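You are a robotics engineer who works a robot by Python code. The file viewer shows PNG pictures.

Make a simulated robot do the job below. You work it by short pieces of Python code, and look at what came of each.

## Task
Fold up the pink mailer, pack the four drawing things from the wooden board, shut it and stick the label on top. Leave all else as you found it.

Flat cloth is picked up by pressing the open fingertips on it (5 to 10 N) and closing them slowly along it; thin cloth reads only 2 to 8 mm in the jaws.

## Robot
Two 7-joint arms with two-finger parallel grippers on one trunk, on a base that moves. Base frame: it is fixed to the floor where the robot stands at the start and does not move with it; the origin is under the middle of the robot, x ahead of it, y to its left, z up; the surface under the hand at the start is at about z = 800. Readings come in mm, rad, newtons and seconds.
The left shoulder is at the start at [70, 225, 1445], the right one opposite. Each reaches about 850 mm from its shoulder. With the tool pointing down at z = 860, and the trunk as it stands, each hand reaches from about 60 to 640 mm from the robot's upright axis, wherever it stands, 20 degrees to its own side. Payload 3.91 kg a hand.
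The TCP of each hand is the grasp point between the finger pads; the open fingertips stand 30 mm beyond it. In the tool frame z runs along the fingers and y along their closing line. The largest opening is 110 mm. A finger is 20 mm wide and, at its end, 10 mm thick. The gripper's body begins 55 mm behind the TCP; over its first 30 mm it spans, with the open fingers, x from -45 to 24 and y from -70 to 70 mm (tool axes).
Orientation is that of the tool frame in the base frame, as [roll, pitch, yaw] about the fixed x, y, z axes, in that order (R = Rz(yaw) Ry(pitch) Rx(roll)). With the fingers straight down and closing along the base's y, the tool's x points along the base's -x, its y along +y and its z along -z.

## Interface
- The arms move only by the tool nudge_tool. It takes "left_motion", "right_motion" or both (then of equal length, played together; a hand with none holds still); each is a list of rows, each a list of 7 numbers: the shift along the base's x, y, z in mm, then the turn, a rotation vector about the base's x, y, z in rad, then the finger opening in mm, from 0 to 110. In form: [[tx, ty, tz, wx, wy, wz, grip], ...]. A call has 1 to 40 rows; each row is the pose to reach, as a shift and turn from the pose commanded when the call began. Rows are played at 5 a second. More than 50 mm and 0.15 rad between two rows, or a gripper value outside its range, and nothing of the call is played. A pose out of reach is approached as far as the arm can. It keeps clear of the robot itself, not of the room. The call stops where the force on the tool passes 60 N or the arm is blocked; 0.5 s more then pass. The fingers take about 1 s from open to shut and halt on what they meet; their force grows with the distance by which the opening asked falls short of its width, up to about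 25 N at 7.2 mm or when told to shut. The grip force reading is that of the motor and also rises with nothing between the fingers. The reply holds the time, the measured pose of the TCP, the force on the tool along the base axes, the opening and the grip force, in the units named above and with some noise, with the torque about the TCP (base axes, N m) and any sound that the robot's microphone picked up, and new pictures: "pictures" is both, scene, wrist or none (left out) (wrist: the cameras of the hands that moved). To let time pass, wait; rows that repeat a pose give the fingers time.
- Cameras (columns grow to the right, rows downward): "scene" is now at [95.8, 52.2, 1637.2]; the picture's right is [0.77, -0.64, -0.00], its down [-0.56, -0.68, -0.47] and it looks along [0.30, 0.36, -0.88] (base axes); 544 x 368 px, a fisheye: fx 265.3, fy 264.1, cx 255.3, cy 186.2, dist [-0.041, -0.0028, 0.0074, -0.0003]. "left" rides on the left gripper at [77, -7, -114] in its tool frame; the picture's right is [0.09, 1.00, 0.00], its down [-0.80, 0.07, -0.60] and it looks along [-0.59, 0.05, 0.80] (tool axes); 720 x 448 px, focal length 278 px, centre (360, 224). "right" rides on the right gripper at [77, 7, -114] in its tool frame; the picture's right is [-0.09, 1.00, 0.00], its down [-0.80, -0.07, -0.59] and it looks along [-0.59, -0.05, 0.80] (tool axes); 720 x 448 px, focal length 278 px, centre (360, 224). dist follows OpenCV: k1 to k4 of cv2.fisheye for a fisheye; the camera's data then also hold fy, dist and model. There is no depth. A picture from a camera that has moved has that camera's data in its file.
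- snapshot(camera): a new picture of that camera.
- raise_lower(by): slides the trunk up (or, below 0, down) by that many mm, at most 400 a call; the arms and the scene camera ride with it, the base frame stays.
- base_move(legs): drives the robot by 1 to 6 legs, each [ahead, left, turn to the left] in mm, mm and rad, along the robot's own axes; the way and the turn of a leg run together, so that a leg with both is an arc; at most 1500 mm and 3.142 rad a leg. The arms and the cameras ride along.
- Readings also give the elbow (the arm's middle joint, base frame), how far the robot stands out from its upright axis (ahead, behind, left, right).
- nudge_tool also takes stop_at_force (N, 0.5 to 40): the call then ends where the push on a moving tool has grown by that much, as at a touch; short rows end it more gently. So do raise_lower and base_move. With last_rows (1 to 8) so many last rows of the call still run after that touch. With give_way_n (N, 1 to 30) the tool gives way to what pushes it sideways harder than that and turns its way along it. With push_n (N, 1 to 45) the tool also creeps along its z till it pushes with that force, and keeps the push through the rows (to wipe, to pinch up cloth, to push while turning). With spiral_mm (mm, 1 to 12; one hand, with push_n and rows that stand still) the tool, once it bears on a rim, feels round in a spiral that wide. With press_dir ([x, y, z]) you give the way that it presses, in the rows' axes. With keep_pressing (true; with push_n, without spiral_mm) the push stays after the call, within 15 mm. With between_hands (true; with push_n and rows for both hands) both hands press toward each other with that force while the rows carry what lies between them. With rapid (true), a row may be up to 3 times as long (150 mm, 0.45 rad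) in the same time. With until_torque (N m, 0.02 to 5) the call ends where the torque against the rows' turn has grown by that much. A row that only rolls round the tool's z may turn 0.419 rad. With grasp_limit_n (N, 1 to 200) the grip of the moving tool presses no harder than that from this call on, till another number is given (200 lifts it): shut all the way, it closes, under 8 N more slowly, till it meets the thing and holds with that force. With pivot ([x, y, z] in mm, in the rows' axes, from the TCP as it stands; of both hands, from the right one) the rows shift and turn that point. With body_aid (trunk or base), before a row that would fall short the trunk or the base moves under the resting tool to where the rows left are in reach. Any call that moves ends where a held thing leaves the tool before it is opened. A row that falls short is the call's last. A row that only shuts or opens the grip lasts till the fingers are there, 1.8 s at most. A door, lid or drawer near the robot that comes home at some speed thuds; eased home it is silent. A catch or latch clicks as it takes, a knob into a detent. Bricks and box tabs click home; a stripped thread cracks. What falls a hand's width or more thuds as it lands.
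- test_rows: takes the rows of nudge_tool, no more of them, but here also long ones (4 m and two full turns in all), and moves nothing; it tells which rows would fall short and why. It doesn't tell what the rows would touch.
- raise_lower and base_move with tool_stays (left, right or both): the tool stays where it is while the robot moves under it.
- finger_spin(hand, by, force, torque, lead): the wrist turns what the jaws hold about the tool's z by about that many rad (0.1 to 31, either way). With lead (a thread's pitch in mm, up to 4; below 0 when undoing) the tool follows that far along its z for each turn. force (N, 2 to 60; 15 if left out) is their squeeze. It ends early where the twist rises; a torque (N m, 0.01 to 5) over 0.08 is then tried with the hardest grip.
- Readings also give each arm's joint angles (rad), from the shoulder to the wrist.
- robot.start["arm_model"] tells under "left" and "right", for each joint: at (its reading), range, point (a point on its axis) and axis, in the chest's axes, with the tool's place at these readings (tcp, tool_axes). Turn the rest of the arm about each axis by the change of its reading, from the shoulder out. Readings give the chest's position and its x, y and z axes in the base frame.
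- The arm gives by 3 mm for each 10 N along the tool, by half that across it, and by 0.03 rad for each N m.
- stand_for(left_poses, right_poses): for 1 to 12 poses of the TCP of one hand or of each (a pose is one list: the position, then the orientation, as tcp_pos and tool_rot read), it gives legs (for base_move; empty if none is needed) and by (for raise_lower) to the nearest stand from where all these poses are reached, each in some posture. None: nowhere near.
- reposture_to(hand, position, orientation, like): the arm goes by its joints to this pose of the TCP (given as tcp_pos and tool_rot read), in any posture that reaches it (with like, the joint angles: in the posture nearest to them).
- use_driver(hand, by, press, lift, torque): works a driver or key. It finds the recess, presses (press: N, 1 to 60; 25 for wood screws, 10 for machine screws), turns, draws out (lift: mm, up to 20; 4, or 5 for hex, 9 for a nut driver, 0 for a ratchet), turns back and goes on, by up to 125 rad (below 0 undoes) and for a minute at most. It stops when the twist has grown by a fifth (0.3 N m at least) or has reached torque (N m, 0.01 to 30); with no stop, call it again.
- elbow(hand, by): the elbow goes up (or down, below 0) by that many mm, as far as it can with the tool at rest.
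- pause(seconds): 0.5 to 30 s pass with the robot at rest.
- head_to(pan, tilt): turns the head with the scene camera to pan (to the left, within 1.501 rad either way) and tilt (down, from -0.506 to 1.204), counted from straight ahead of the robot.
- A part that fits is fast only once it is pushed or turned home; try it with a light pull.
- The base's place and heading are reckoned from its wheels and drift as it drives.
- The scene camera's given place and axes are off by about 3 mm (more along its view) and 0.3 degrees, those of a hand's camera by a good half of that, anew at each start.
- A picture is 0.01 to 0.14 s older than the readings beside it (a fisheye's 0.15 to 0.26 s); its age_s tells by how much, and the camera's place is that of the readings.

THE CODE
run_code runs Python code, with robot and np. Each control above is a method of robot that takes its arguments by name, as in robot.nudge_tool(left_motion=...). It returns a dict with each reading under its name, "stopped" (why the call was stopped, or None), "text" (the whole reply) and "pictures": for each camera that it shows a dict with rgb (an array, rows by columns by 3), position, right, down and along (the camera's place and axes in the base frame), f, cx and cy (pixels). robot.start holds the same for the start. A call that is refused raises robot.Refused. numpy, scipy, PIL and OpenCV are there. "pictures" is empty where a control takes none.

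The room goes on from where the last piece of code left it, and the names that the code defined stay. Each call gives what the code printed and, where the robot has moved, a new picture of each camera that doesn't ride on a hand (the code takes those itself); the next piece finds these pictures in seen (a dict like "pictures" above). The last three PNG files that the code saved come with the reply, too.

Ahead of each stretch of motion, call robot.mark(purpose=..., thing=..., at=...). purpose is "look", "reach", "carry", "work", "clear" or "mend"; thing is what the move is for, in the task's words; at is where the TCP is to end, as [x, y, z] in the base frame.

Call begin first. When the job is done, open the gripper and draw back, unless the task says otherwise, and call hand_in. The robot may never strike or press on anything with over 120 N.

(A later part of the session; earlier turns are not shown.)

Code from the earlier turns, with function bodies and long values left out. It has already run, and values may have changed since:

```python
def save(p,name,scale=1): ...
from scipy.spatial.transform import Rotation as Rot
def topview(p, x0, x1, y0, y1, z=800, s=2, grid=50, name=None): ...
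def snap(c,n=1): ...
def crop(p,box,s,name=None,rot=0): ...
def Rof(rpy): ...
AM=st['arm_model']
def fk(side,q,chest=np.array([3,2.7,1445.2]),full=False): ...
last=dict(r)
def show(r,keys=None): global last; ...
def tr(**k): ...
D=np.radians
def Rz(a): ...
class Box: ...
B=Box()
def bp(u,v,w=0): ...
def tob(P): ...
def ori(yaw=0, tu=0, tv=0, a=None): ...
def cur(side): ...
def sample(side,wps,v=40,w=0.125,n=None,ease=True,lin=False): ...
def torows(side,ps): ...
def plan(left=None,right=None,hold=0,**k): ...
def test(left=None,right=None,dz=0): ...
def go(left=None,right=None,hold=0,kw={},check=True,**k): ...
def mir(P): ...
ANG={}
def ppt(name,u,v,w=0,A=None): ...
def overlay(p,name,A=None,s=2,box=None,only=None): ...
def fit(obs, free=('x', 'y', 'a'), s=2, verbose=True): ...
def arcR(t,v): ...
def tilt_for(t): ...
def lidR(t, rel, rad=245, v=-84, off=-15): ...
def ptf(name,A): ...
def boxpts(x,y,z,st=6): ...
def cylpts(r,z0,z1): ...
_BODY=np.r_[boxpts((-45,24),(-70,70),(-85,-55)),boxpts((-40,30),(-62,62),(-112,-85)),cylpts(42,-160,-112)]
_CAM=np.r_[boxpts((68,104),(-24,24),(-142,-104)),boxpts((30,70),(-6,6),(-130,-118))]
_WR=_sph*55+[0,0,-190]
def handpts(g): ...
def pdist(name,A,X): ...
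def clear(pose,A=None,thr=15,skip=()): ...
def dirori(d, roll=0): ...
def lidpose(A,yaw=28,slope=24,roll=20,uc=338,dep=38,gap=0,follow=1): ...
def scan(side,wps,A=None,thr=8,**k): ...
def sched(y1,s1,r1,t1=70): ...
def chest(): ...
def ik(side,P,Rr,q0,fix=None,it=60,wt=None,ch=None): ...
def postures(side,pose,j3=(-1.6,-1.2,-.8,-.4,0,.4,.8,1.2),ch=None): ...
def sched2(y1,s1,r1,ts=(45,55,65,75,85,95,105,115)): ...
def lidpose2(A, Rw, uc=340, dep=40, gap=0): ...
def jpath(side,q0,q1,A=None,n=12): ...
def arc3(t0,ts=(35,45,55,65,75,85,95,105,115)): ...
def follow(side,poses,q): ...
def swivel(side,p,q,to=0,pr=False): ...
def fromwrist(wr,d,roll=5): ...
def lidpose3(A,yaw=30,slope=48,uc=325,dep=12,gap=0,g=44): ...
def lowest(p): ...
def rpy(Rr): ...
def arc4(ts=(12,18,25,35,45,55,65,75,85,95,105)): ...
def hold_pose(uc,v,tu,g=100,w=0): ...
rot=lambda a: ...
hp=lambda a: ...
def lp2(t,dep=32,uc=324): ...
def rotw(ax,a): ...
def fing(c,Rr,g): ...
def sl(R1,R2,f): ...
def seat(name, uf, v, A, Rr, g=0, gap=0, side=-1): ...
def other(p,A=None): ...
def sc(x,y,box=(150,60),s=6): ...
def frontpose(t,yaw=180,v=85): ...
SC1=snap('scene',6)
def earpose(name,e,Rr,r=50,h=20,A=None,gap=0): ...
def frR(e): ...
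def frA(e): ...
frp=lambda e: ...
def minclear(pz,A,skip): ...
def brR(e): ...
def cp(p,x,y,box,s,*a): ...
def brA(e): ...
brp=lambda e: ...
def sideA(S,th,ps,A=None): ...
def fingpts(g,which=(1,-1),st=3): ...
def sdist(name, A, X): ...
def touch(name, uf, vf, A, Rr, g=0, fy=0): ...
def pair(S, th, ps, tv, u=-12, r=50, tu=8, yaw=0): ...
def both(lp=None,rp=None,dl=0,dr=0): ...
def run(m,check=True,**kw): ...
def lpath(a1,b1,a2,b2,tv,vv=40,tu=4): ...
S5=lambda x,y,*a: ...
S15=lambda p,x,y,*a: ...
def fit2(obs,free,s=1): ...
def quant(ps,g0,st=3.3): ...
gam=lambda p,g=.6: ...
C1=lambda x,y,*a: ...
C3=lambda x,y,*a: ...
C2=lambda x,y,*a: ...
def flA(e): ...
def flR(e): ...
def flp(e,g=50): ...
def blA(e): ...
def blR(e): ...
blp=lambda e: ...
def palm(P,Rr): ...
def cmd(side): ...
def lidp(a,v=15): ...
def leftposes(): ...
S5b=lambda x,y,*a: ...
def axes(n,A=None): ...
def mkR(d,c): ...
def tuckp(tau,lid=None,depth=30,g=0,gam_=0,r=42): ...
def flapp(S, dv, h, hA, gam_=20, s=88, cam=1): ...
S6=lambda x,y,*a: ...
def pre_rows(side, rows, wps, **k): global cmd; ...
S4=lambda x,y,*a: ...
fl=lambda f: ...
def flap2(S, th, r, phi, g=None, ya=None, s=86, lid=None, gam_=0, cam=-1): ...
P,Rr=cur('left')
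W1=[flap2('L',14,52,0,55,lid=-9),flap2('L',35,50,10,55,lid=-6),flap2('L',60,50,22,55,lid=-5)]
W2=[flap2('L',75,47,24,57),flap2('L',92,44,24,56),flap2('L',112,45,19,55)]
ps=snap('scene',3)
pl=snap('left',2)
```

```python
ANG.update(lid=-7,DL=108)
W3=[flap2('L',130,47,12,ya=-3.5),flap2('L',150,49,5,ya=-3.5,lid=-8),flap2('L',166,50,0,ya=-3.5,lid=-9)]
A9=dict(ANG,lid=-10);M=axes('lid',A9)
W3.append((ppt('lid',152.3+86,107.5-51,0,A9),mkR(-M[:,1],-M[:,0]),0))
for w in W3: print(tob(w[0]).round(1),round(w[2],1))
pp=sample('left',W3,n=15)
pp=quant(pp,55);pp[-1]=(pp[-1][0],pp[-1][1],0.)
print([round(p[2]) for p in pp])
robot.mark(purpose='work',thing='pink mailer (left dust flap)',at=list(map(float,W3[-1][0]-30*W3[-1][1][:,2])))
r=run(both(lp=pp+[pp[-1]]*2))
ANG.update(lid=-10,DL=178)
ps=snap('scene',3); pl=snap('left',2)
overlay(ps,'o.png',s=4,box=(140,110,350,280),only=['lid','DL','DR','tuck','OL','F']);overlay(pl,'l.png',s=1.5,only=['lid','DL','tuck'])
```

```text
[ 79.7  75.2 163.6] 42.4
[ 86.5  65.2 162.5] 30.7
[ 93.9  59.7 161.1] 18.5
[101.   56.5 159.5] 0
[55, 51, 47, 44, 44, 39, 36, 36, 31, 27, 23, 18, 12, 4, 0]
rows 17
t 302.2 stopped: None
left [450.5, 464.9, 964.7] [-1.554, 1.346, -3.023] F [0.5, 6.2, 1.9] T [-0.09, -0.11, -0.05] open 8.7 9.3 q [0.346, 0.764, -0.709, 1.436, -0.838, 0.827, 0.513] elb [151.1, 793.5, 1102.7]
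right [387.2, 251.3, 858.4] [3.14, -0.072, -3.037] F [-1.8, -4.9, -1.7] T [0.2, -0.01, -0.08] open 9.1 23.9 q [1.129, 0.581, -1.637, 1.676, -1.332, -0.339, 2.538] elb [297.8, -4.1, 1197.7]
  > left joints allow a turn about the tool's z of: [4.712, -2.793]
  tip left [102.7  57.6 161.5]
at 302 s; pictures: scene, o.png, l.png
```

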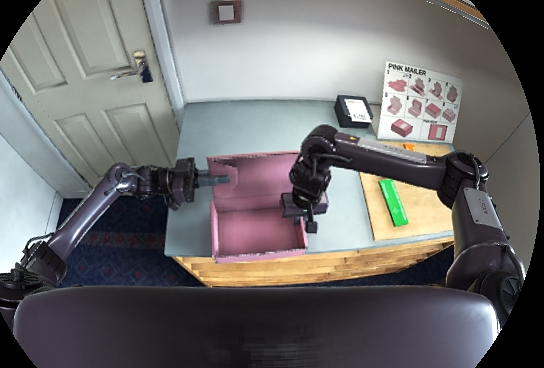

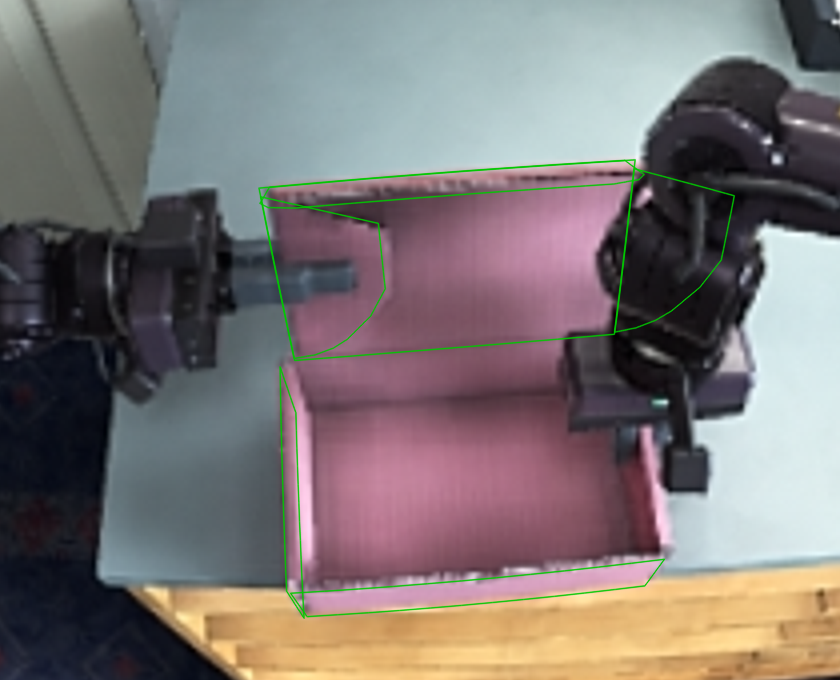

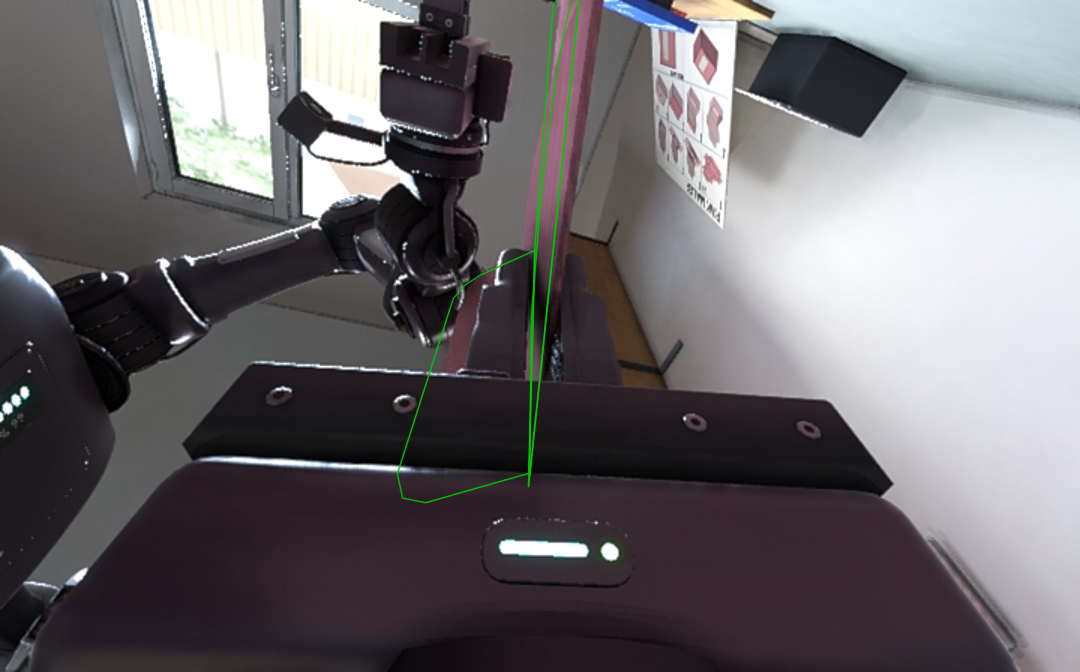

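```python
print(last['left_opening'],last['left_grasp_force'])
P0,Rr0=cur('right');print(tob(P0))
B.c=B.c+Rz(B.a)@np.array([0,-2.5,0])
for cam in (-1,1):
    st=flap2('R',-10,52,0,g=58,cam=cam)
    out=(st[0]-38*st[1][:,2]+Rz(B.a)@[2,0,0],st[1],58)
    Rm=Rot.from_rotvec(Rot.from_matrix(st[1]@Rr0.T).as_rotvec()*.45).as_matrix()@Rr0
    WR=[(bp(9,-118,90),Rr0,34),(bp(35,-185,135),Rm,45),(out[0]+Rz(B.a)@[-35,-8,0],st[1],58),out,st]
    q=np.array(last['right_joint angles']);print('cam',cam)
    for i in range(len(WR)):
        qq,e=follow('right',WR[:i+1],q);print('  ',tob(WR[i][0]).round(),qq.round(2),round(e,4))
    print(test(right=WR))
    scan('right',WR,thr=10)
```

```text
8.7 9.3
[  16.42713569 -118.67093073   25.17776436]
cam -1
   [   9. -118.   90.] [ 1.24  0.62 -1.58  1.83 -1.47 -0.25  2.66] 0.0009
   [  35. -185.  135.] [ 1.03  1.37 -1.5   2.01 -0.66  0.2   1.55] 0.0004
   [ 117. -204.  148.] [ 0.97  0.81 -1.64  0.91 -0.29  1.54  0.86] 0.0007
   [ 152. -196.  148.] [ 1.    0.67 -1.65  0.71 -0.28  1.61  0.9 ] 0.0009
   [ 150. -158.  148.] [ 0.98  0.69 -1.61  0.84 -0.3   1.49  0.89] 0.0003
every row is in reach
  row 1 [  14. -116.   46.] {'fing-BR': 2.1, 'fing-OR': 1.0, 'fing-SR': 2.0, 'fing-IR': 0.0, 'wrist-tuck': 0.2}
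  row 2 [  10. -117.   82.] {'fing-IR': 9.9, 'wrist-tuck': 7.4}
  row 24 [ 150. -158.  148.] {'fing-DR': 8.5}
cam 1
   [   9. -118.   90.] [ 1.24  0.62 -1.58  1.83 -1.47 -0.25  2.66] 0.0009
   [  35. -185.  135.] [ 1.32  0.77 -1.67  1.25 -1.47  0.7   2.54] 0.0008
   [ 117. -204.  148.] [ 1.12  0.46 -2.11  0.44 -1.23  2.01  3.  ] 0.0136
   [ 152. -196.  148.] [ 1.06  0.31 -2.05  0.15 -0.98  2.01  3.  ] 0.3273
   [ 150. -158.  148.] [ 1.08  0.27 -2.08  0.21 -1.2   2.01  3.  ] 0.1159
right hand would fall short: row 3, 4, 5 (row 3: the arm would meet the robot's body; short by 29.0 mm and 0.454 rad; another posture of the arm reaches the last pose; with body_aid the robot looks for a place from which the rows are in reach)
  row 1 [  14. -116.   47.] {'fing-BR': 2.4, 'fing-OR': 1.3, 'fing-SR': 2.1, 'fing-IR': 0.0, 'wrist-tuck': 0.0}
  row 2 [   9. -117.   84.] {'wrist-tuck': 8.6}
  row 5 [  12. -134.  112.] {'body-tuck': 6.4}
  row 6 [  14. -144.  118.] {'body-tuck': 7.1}
  row 7 [  17. -153.  123.] {'body-DR': 7.7}
  row 8 [  21. -163.  127.] {'body-DR': 0.0}
  row 9 [  25. -172.  130.] {'body-DR': 2.0}
  row 25 [ 150. -158.  148.] {'fing-DR': 8.5}
at 302 s; pictures: scene
```

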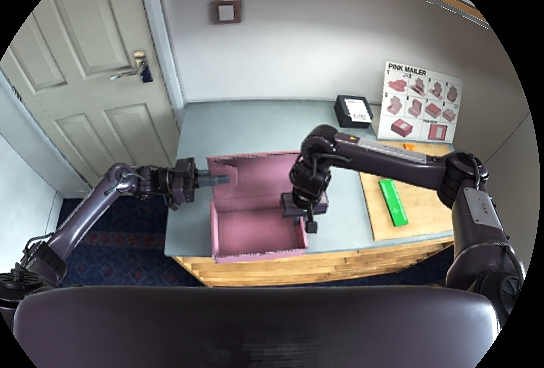

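```python
st=flap2('R',-10,52,0,g=60)
out=(st[0]-36*st[1][:,2]+Rz(B.a)@[1,0,0],st[1],60)
Rm=Rot.from_rotvec(Rot.from_matrix(st[1]@Rr0.T).as_rotvec()*.45).as_matrix()@Rr0
WR=[(bp(13,-116,55),Rr0,32,22),(bp(8,-118,90),Rr0,34),(bp(35,-185,135),Rm,50),(out[0]+Rz(B.a)@[-35,-8,0],st[1],60),out,(*st,25)]
rows=[(P0,Rr0,32.)]*3
rows=pre_rows('right',rows,WR)
robot.mark(purpose='reach',thing='pink mailer (right dust flap)',at=list(map(float,st[0]-30*st[1][:,2])))
r=run(both(rp=rows))
ps=snap('scene',3); pr=snap('right',2)
overlay(ps,'o.png',s=4,box=(160,110,390,280),only=['lid','DL','DR','tuck','OL','F']);overlay(pr,'r.png',s=1.5,only=['lid','DR','tuck','OR'])
```

```text
rows 28
t 308.2 stopped: None
left [450.1, 461.6, 964.1] [-1.564, 1.341, -3.036] F [-0.2, 0.4, -0.7] T [-0.08, 0.06, -0.03] open 8.6 9.5 q [0.344, 0.761, -0.71, 1.438, -0.838, 0.822, 0.517] elb [148.9, 793.3, 1103.4]
right [525.3, 193.6, 948.6] [1.578, 1.343, -3.043] F [-0.5, -0.4, 0.6] T [0.03, 0.01, 0.01] open 58.8 0.0 q [0.956, 0.719, -1.644, 0.892, -0.002, 1.466, 1.129] elb [257.9, -40.1, 1173.2]
  > right joints allow a turn about the tool's z of: [2.618, -4.363]
  tip right [ 150.5 -157.2  145.3]
at 308 s; pictures: scene, o.png, r.png
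```

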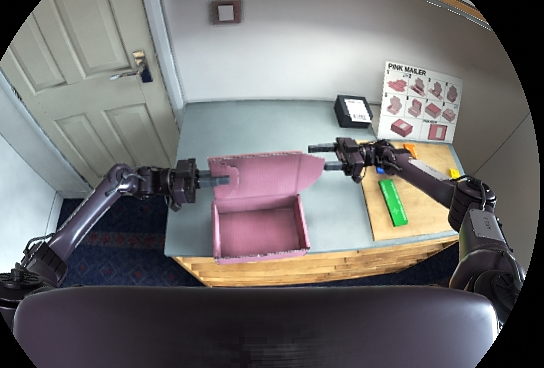

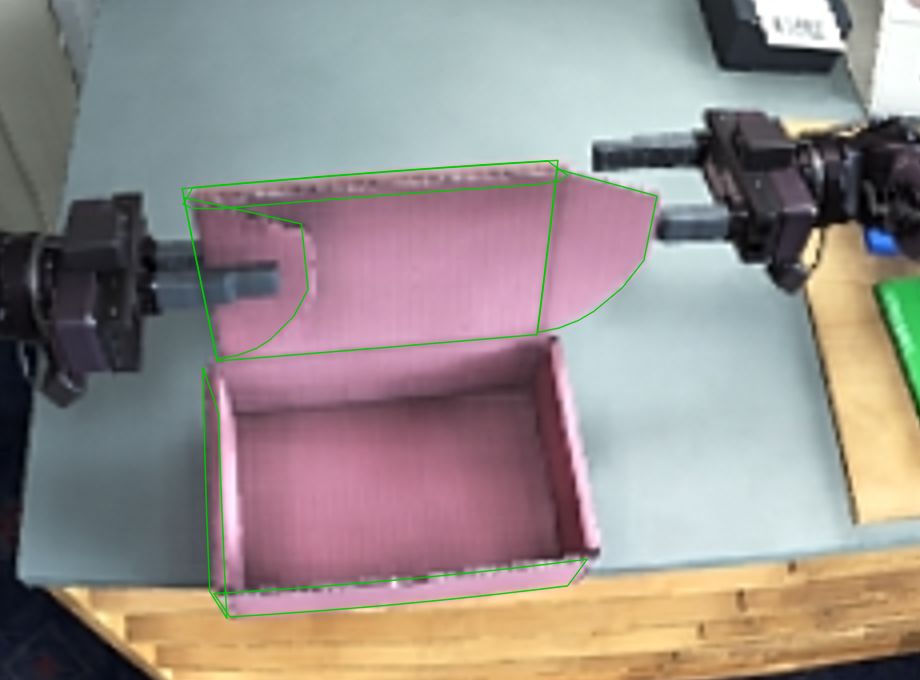

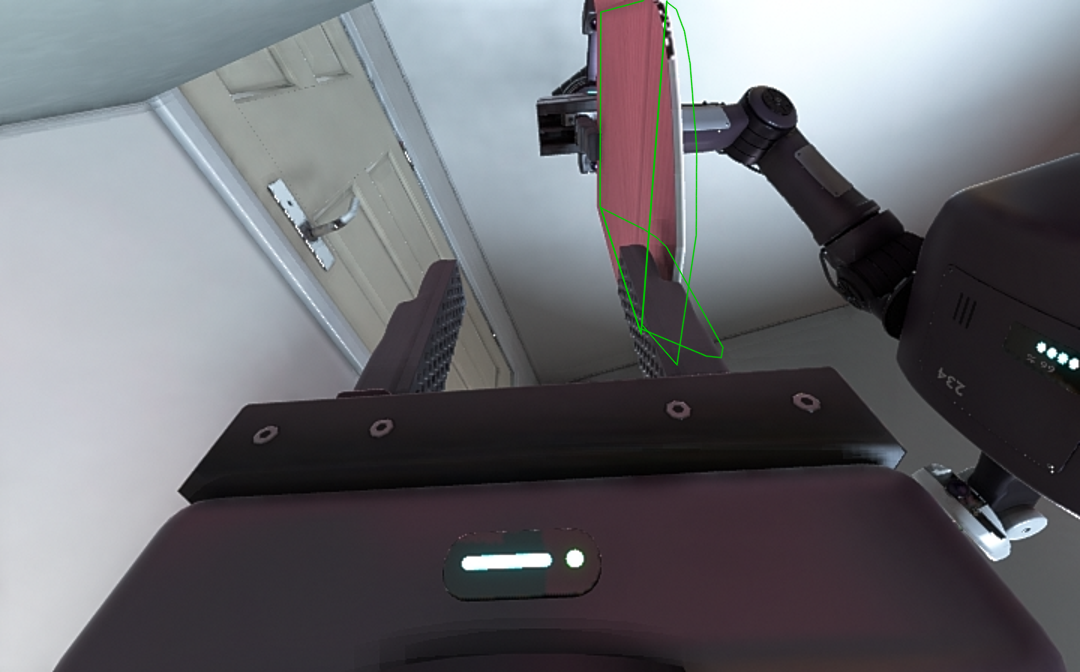

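```python
B.c=B.c+Rz(B.a)@np.array([0,-2.,0])
W=[flap2('R',20,52,0,60),flap2('R',45,50,0,60),flap2('R',70,48,3,60),flap2('R',92,45,5,60),flap2('R',112,45,5,58)]
rp=sample('right',W,v=12)
PL,RL=cur('left')
robot.mark(purpose='work',thing='pink mailer (right dust flap)',at=list(map(float,W[-1][0]-30*W[-1][1][:,2])))
r=run(both(lp=[(PL,RL,0.)],rp=rp),grasp_limit_n=200)
ps=snap('scene',3); pr=snap('right',2)
overlay(ps,'o.png',dict(ANG,DR=110),s=4,box=(160,110,390,280),only=['lid','DL','DR','tuck','OL','F']);overlay(pr,'r.png',dict(ANG,DR=110),s=1.5,only=['lid','DR','tuck','OR'])
```

```text
rows 11
t 311.3 stopped: None
left [450.0, 462.0, 964.4] [-1.577, 1.336, -3.044] F [-0.1, 1.4, -0.5] T [-0.05, 0.07, -0.08] open 8.3 22.1 q [0.337, 0.763, -0.703, 1.445, -0.834, 0.815, 0.524] elb [145.1, 789.6, 1105.1]
right [459.9, 250.2, 966.5] [1.479, 1.333, -3.041] F [-0.2, -1.7, 0.2] T [-0.01, 0.0, 0.07] open 57.6 0.5 q [0.984, 0.834, -1.712, 1.257, -0.028, 1.309, 1.08] elb [241.5, -64.3, 1186.3]
  > left joints allow a turn about the tool's z of: [4.712, -2.793]
  > right joints allow a turn about the tool's z of: [2.967, -5.236]
  tip left [102.   59.3 161.1]
  tip right [ 88.1 -92.6 163.8]
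at 311 s; pictures: scene, o.png, r.png
```

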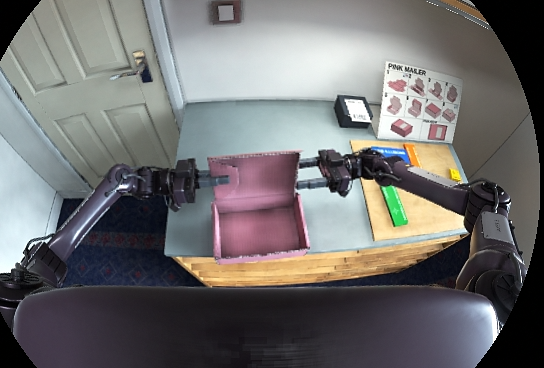

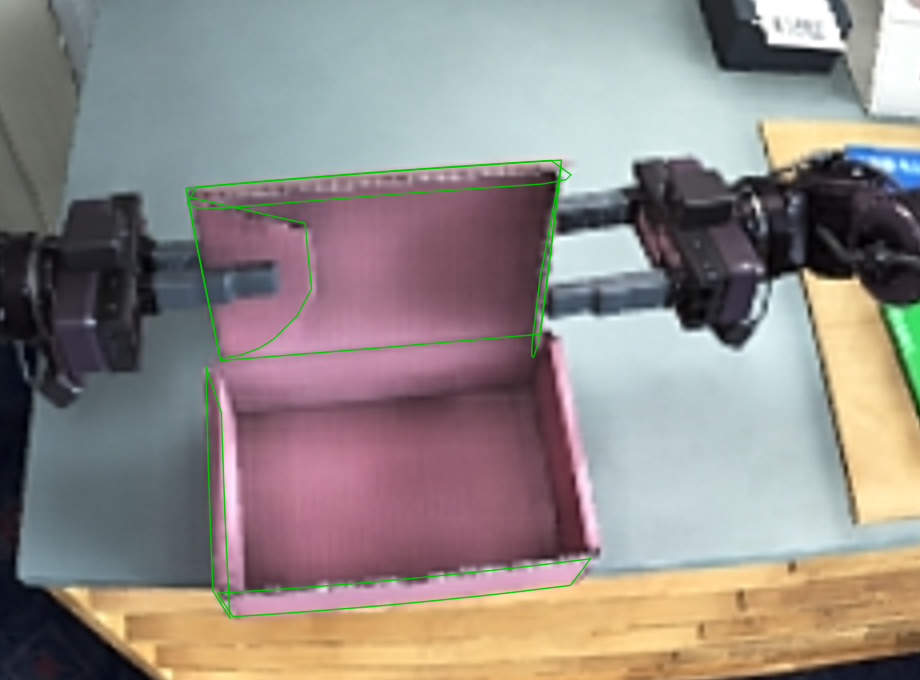

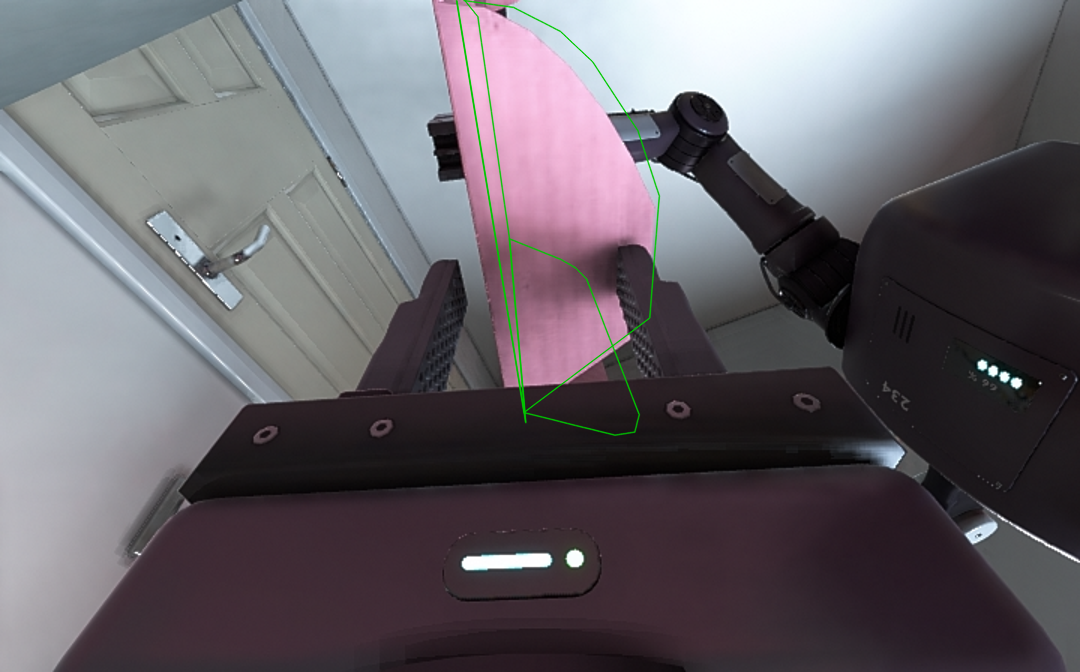

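```python
ANG.update(lid=-10.5,DR=110)
W3=[flap2('R',130,47,4,ya=-4.5),flap2('R',150,49,2,ya=-4),flap2('R',166,50,0,ya=-3.5)]
M=axes('lid')
W3.append((ppt('lid',152.3+86,-107.5+51,-0.5),mkR(M[:,1],-M[:,0]),0))
rp=quant(sample('right',W3,n=14),58);rp[-1]=(rp[-1][0],rp[-1][1],0.)
print([round(p[2]) for p in rp])
WL=[flap2('L',162,50,0,ya=-5),flap2('L',140,48,0,ya=-6),flap2('L',118,46,0,ya=-8),flap2('L',98,44,0,g=56)]
o=WL[-1];WL.append((o[0]-40*o[1][:,2],o[1],56))
lp=sample('left',WL,v=11)
lp=[(lp[i][0],lp[i][1],lp[min(i+1,len(lp)-1)][2]) for i in range(len(lp))]
lp=quant([(*cur('left'),14.)]+lp,0)
print([round(p[2]) for p in lp])
robot.mark(purpose='work',thing='pink mailer (right dust flap)',at=list(map(float,W3[-1][0]-30*W3[-1][1][:,2])))
r=run(both(lp=lp,rp=rp,dl=16))
ANG.update(DR=178,DL=100)
ps=snap('scene',3); pl=snap('left',2)
overlay(ps,'o.png',s=4,box=(160,110,390,280),only=['lid','DL','DR','tuck','OL','F']);overlay(pl,'l.png',s=1.5,only=['lid','DL','tuck','OL'])
```

```text
[58, 51, 47, 42, 38, 33, 29, 25, 20, 16, 11, 7, 2, 0]
[14, 33, 42, 49, 54, 54, 54, 54, 54, 54, 54]
rows 27
t 317.8 stopped: None
left [427.8, 544.9, 966.7] [-1.572, 1.33, -3.044] F [0.2, -0.6, 0.2] T [-0.03, -0.02, 0.0] open 54.0 0.1 q [0.291, 0.935, -0.681, 1.431, -0.89, 1.0, 0.466] elb [127.9, 828.2, 1138.8]
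right [467.2, 288.6, 962.5] [1.548, 1.324, -3.066] F [0.1, -0.2, -0.1] T [0.06, 0.05, 0.02] open 9.0 24.0 q [0.953, 0.806, -1.707, 1.312, 0.093, 1.14, 1.176] elb [242.9, -59.1, 1182.0]
  > left joints allow a turn about the tool's z of: [4.887, -2.793]
  > right joints allow a turn about the tool's z of: [2.793, -5.061]
  tip left [ 87.9 144.  163.4]
  tip right [101.9 -55.  159.4]
at 318 s; pictures: scene, o.png, l.png
```

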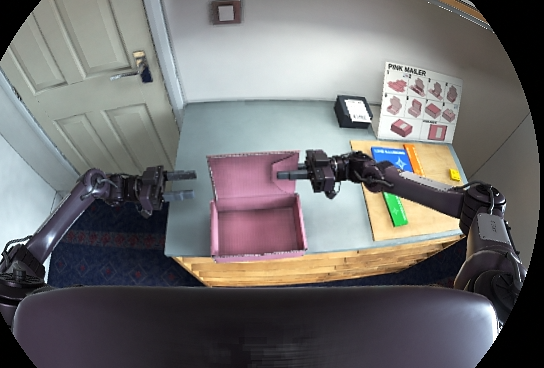

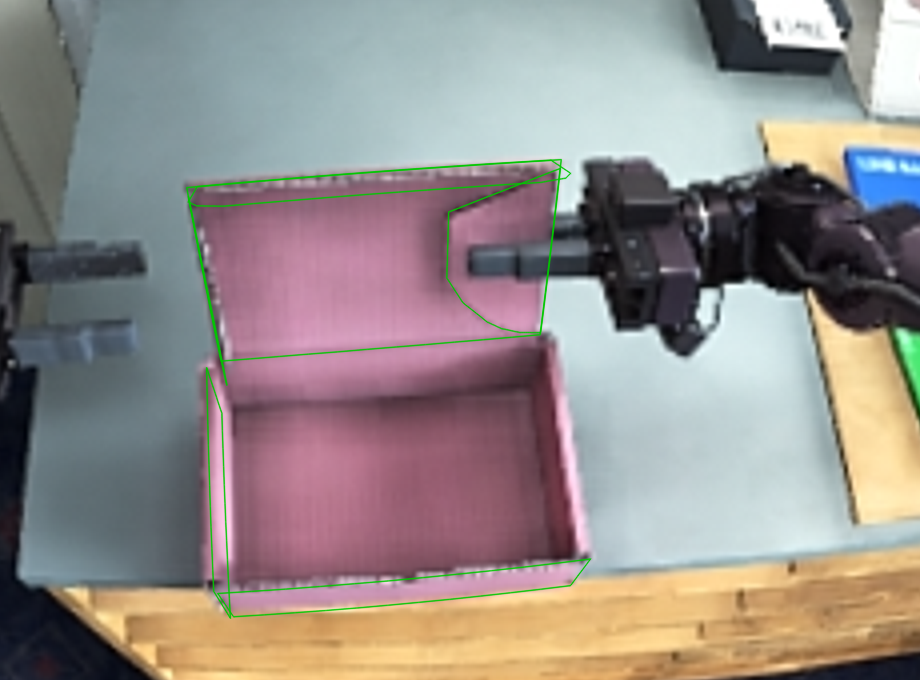

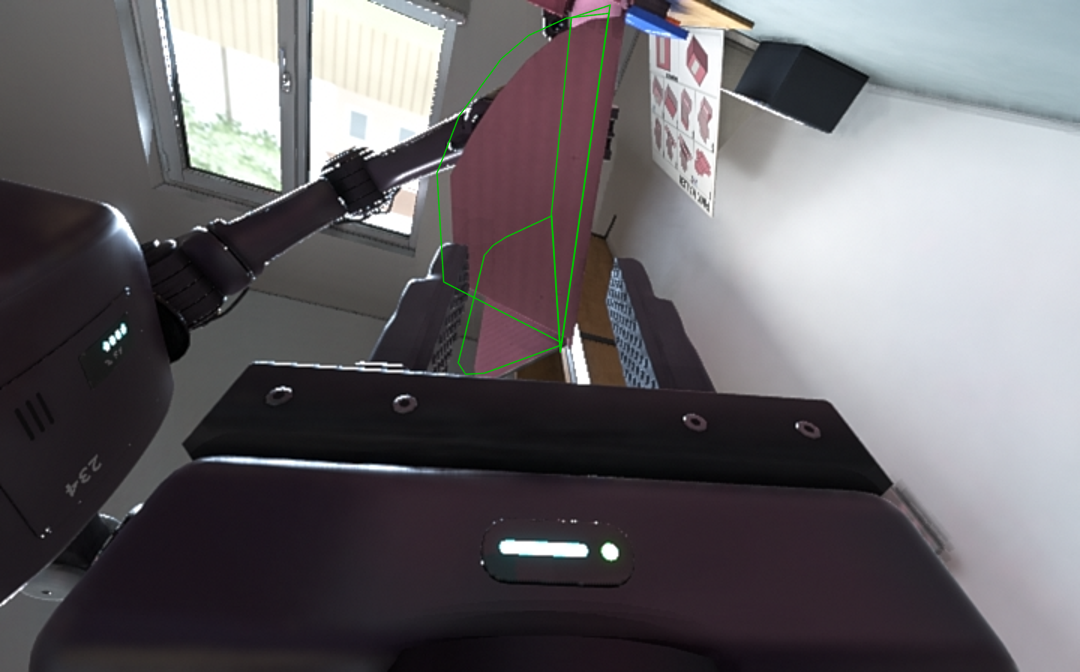

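```python
B.c=B.c+Rz(B.a)@np.array([1.5,4.,0]);ANG.update(lid=-11,tuck=54)
P,Rr=cur('right');Rl,tl=ptf('lid',ANG);Ml=Rz(B.a)@Rl;ol=bp(*tl)
Pl=Ml.T@(P-ol);Rloc=Ml.T@Rr;print(Pl.round(1))
c0,a0,l0=B.c.copy(),B.a,ANG['lid']
W=[]
for f in (.5,1):
    B.c=c0+(np.array([395,398,803.3])-c0)*f;B.a=a0+(D(1)-a0)*f;ANG['lid']=l0+(-27-l0)*f
    Rl,tl=ptf('lid',ANG);Ml=Rz(B.a)@Rl;W.append((bp(*tl)+Ml@Pl,Ml@Rloc,0.))
PL,RL=cur('left');WL=[(PL+[0,62,0],RL,54.)]
print(W[-1][0],follow('right',W,last['right_joint angles']),test(left=WL,right=W))
robot.mark(purpose='carry',thing='pink mailer',at=list(map(float,W[-1][0]-30*W[-1][1][:,2]+[17,-225,0])))
r=go(left=WL,right=W,v=14,w=.06)
if r:
    r=robot.base_move(legs=[[15,-225,0]]);show(r);print([l for l in r['text'].split('\n') if l.startswith(('robot','stands'))])
    P2,R2=cur('right');d=P2-W[-1][0];print(d);B.c[:2]+=d[:2]
    ps=snap('scene',3);overlay(ps,'o.png',s=4,box=(150,100,390,280),only=['lid','DL','DR','tuck','OL','F','OR']);save(ps,'s.png',2)
```

```text
[238.  -59.    2.1]
[518.6684358  341.1896878  954.06794395] (array([ 0.90852458,  0.64757711, -1.56984349,  1.10787503, -0.00600025,
        1.11984909,  1.42888256]), np.float64(0.0003467142053891748)) every row is in reach
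rows 6
t 319.5 stopped: None
left [425.2, 607.8, 965.7] [-1.57, 1.328, -3.041] F [-0.4, -0.8, 0.5] T [0.04, 0.0, -0.04] open 54.0 0.0 q [0.401, 1.025, -0.81, 1.302, -0.967, 1.178, 0.365] elb [137.0, 842.9, 1164.9]
right [518.7, 311.2, 952.2] [1.561, 1.048, -3.137] F [-0.4, -0.1, 0.5] T [0.27, 0.07, 0.09] open 9.0 23.4 q [0.901, 0.663, -1.562, 1.129, -0.016, 1.115, 1.412] elb [260.2, -23.8, 1157.6]
  > left joints allow a turn about the tool's z of: [5.061, -2.967]
  > right joints allow a turn about the tool's z of: [2.618, -5.585]
  tip left [ 36.3 179.3 162.4]
  tip right [122.3 -58.9 149. ]
t 321.7 stopped: None
left [443.5, 382.5, 966.9] [-1.573, 1.331, -3.039] F [0.2, 0.6, 0.1] T [-0.02, 0.0, -0.01] open 54.0 0.0 q [0.401, 1.025, -0.81, 1.302, -0.965, 1.176, 0.365] elb [150.1, 619.3, 1165.2]
right [536.1, 86.8, 952.3] [1.562, 1.049, -3.135] F [-0.2, 0.3, 0.1] T [0.26, 0.02, -0.01] open 9.0 23.4 q [0.899, 0.665, -1.562, 1.133, -0.016, 1.112, 1.41] elb [277.5, -249.2, 1159.3]
['robot x, y, heading: [8.8, 135.1, 0.008]', 'stands out: [588.0, 265.0, 547.0, 459.0]']
[  17.00502887 -224.39300853   -1.63641289]
at 322 s; pictures: scene, o.png, s.png
```

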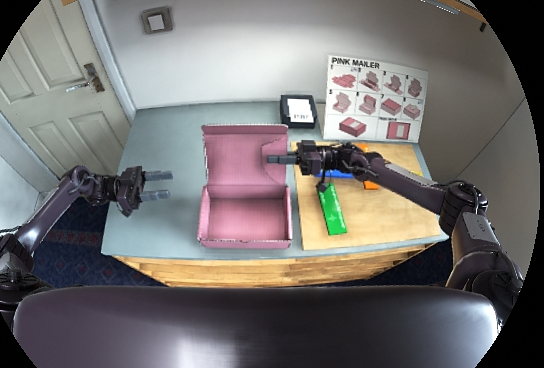

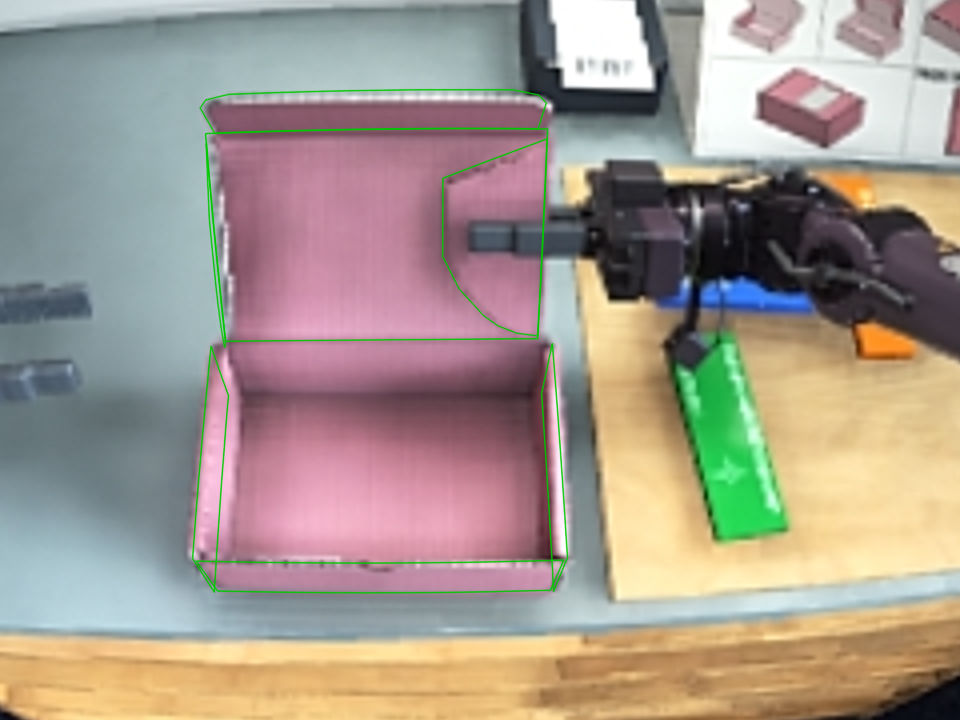

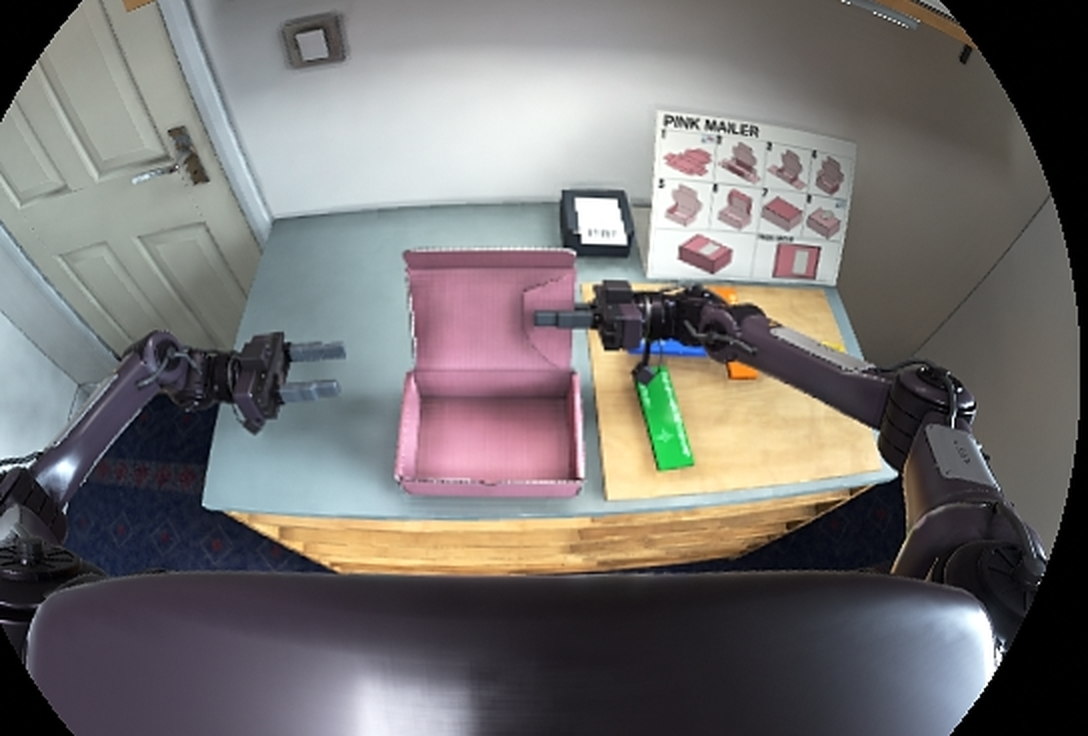

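```python
print(last['chest position'],ps['position'],B.c,np.degrees(B.a))
SC2=snap('scene',8)
topview(SC2,300,760,-500,80,z=815,s=2,name='t1.png')
topview(SC1,300,760,-500,80,z=815,s=2,name='t2.png')
crop(SC2,(300,150,400,250),9,'c.png')
print(_BODY.min(0),_BODY.max(0),_CAM.min(0),_CAM.max(0),_WR.min(0),_WR.max(0))
```

```text
[14.0, 142.4, 1311.8] [ 131.1  142.9 1506.2] [412.00502887 173.60699147 803.3       ] 0.9999999999999998
[ -45.  -70. -160.] [ 42.  70. -55.] [  30.  -24. -142.] [ 104.   24. -104.] [ -54.75936933  -54.87178768 -244.65632408] [  54.96897277   54.86070066 -135.7599884 ]
at 322 s; pictures: t1.png, t2.png, c.png
```

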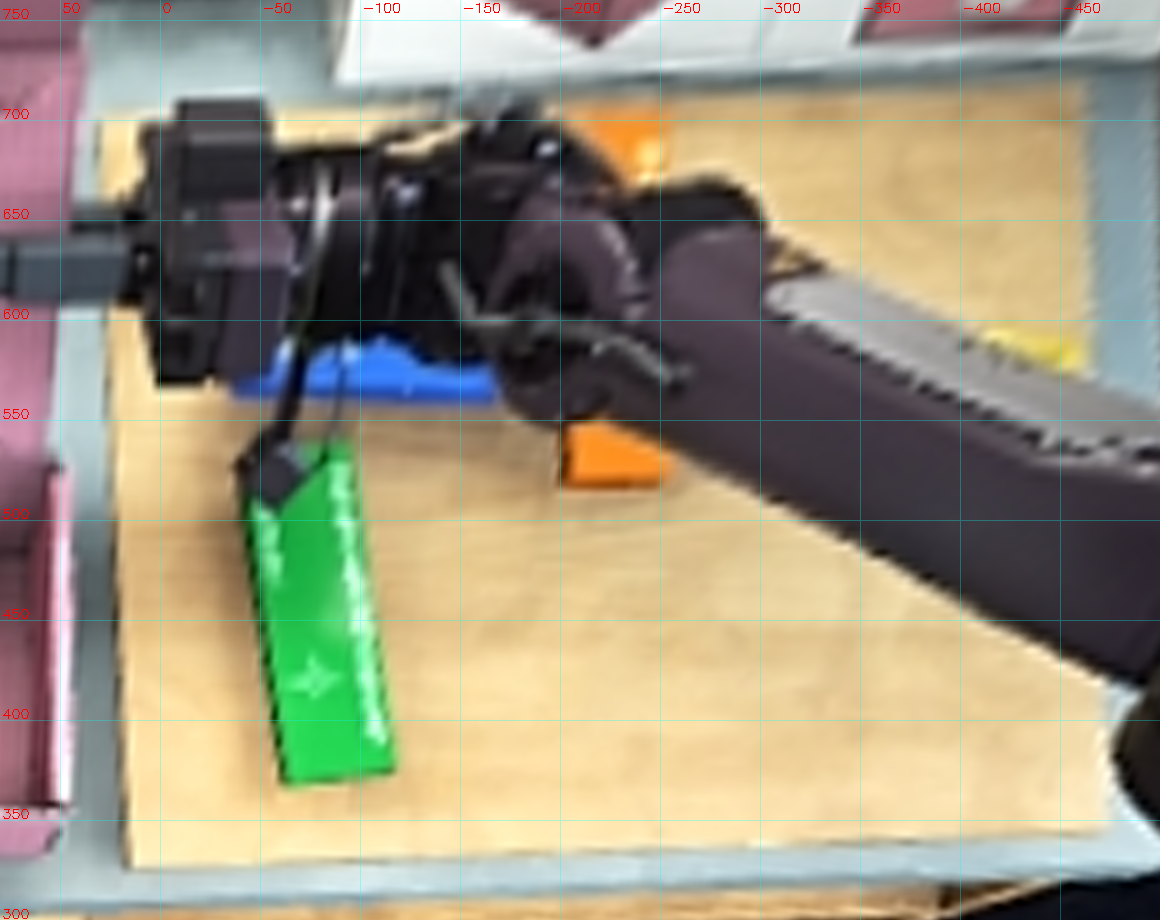

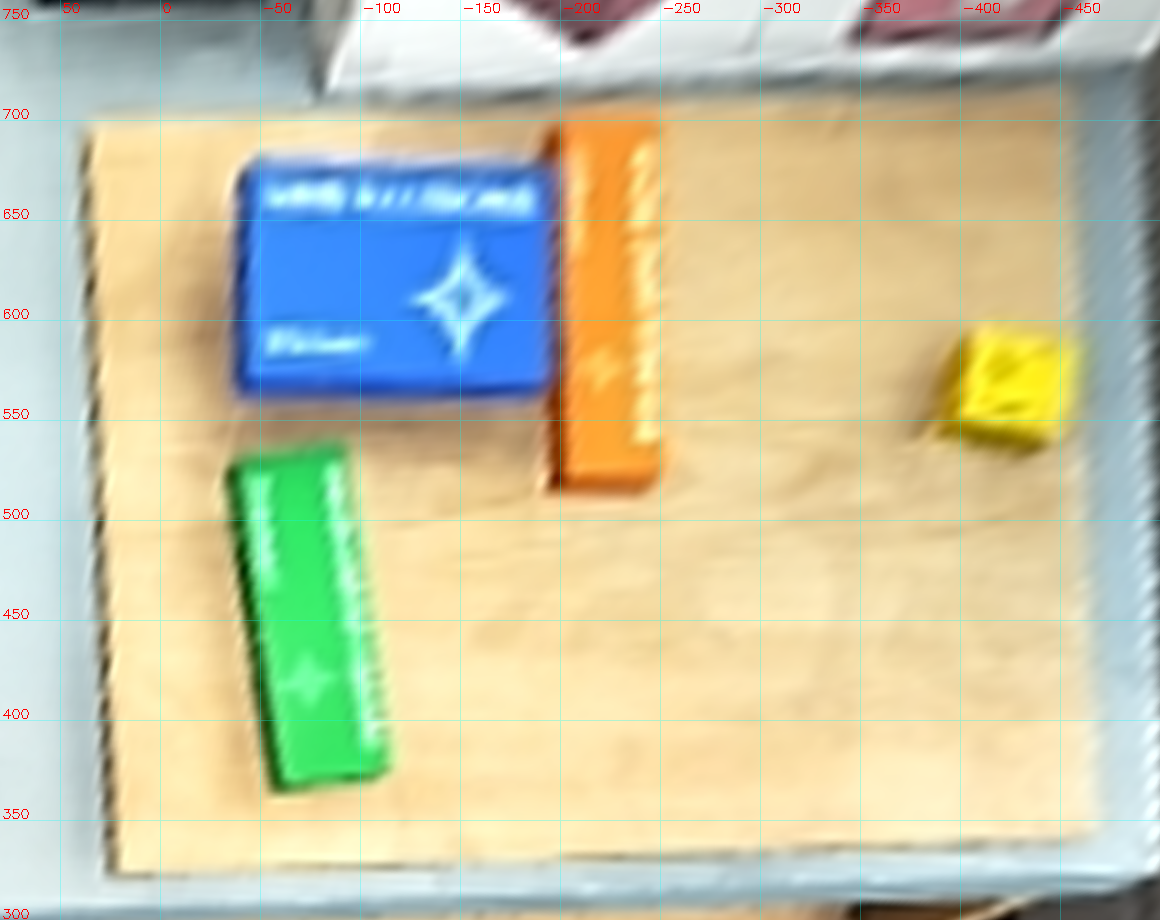

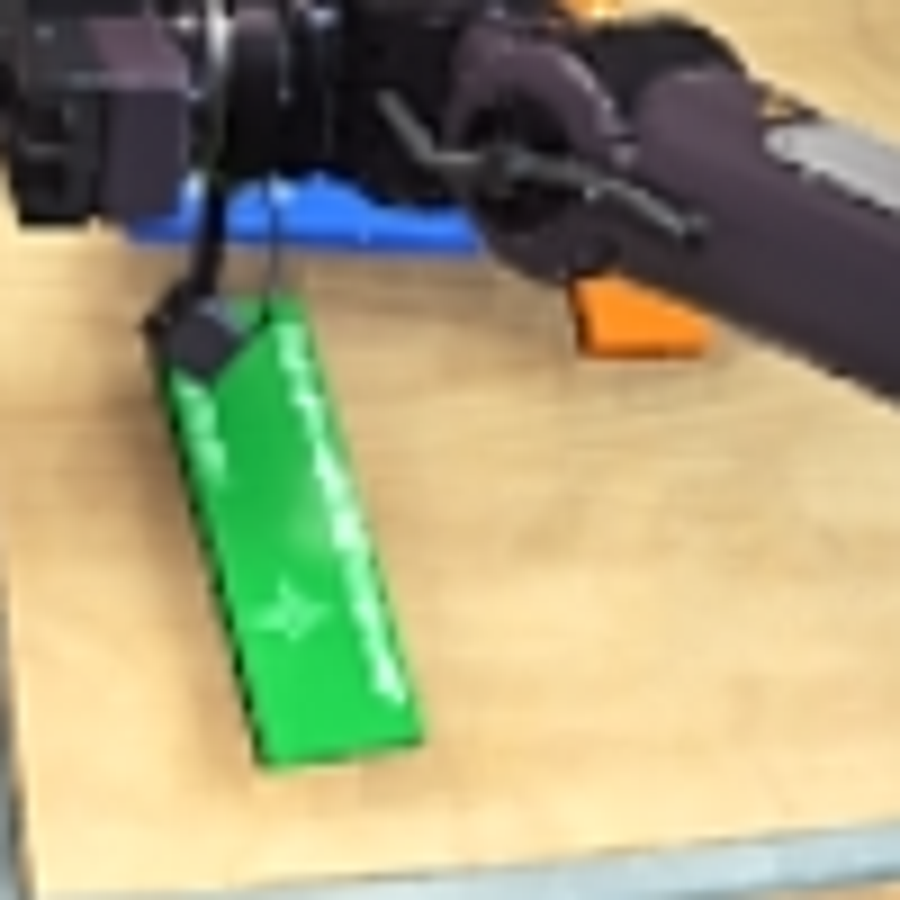

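```python
B.c=B.c+np.array([0,-2.,0])
ANG['lid']=-27.5
P,Rr=cur('right');Ml=axes('lid');print((Ml.T@(P-ppt('lid',152.3,0,0))).round(1))
WL=[flap2('R',162,50,0,ya=-4),flap2('R',140,48,0,ya=-5),flap2('R',118,46,0,ya=-7),flap2('R',98,44,0,g=55)]
rp=sample('right',WL,v=11)
rp=[(rp[i][0],rp[i][1],rp[min(i+1,len(rp)-1)][2]) for i in range(len(rp))]
rp=quant([(*cur('right'),14.)]*2+rp,0)
o=WL[-1];Rg=ori(8,0,0,a=0)
Rm=Rot.from_rotvec(Rot.from_matrix(Rg@o[1].T).as_rotvec()*.55).as_matrix()@o[1]
W=[(o[0]-36*o[1][:,2],o[1],55),(np.array([478,-40,945.]),Rm,66),(np.array([454,-78,895.]),Rg,74)]
rp=pre_rows('right',rp,W)
print(len(rp),[round(p[2]) for p in rp]);print(follow('right',rp,last['right_joint angles']))
for i,p in enumerate(rp[8:]):
    c=clear(p,dict(ANG,DR=100),12)
    if c: print(i+8,c)
robot.mark(purpose='reach',thing='green ruler set',at=[454,-78,843])
r=run(both(rp=rp))
ANG['DR']=100
ps=snap('scene',4); pr=snap('right',4);overlay(ps,'o.png',s=4,box=(150,100,440,280),only=['lid','DL','DR','tuck','OL','F','OR']);save(pr,'r.png',1.5)
```

```text
[ 84.3 -57.    1.9]
26 [14, 14, 33, 42, 49, 53, 53, 53, 54, 56, 57, 58, 60, 61, 62, 63, 64, 66, 67, 68, 69, 70, 71, 72, 73, 74]
(array([ 1.41687664,  0.8612158 , -1.77747426,  1.77453949, -1.27307853,
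       -0.16452839,  2.34013422]), np.float64(0.00010603515635283192))
rows 26
t 328.6 stopped: None
left [443.3, 383.4, 966.8] [-1.57, 1.329, -3.035] F [-0.5, 1.0, 0.1] T [-0.02, 0.01, -0.02] open 54.0 0.0 q [0.403, 1.025, -0.812, 1.3, -0.967, 1.176, 0.365] elb [150.1, 619.3, 1165.2]
right [453.2, -76.4, 923.4] [3.138, 0.0, -3.003] F [-0.1, 0.3, -0.1] T [0.02, -0.01, 0.01] open 74.0 0.0 q [1.405, 0.874, -1.768, 1.789, -1.271, -0.173, 2.342] elb [287.5, -299.1, 1273.8]
  > right joints allow a turn about the tool's z of: [0.698, -5.585]
  tip right [  36.8 -248.6   90.1]
at 329 s; pictures: scene, o.png, r.png
```

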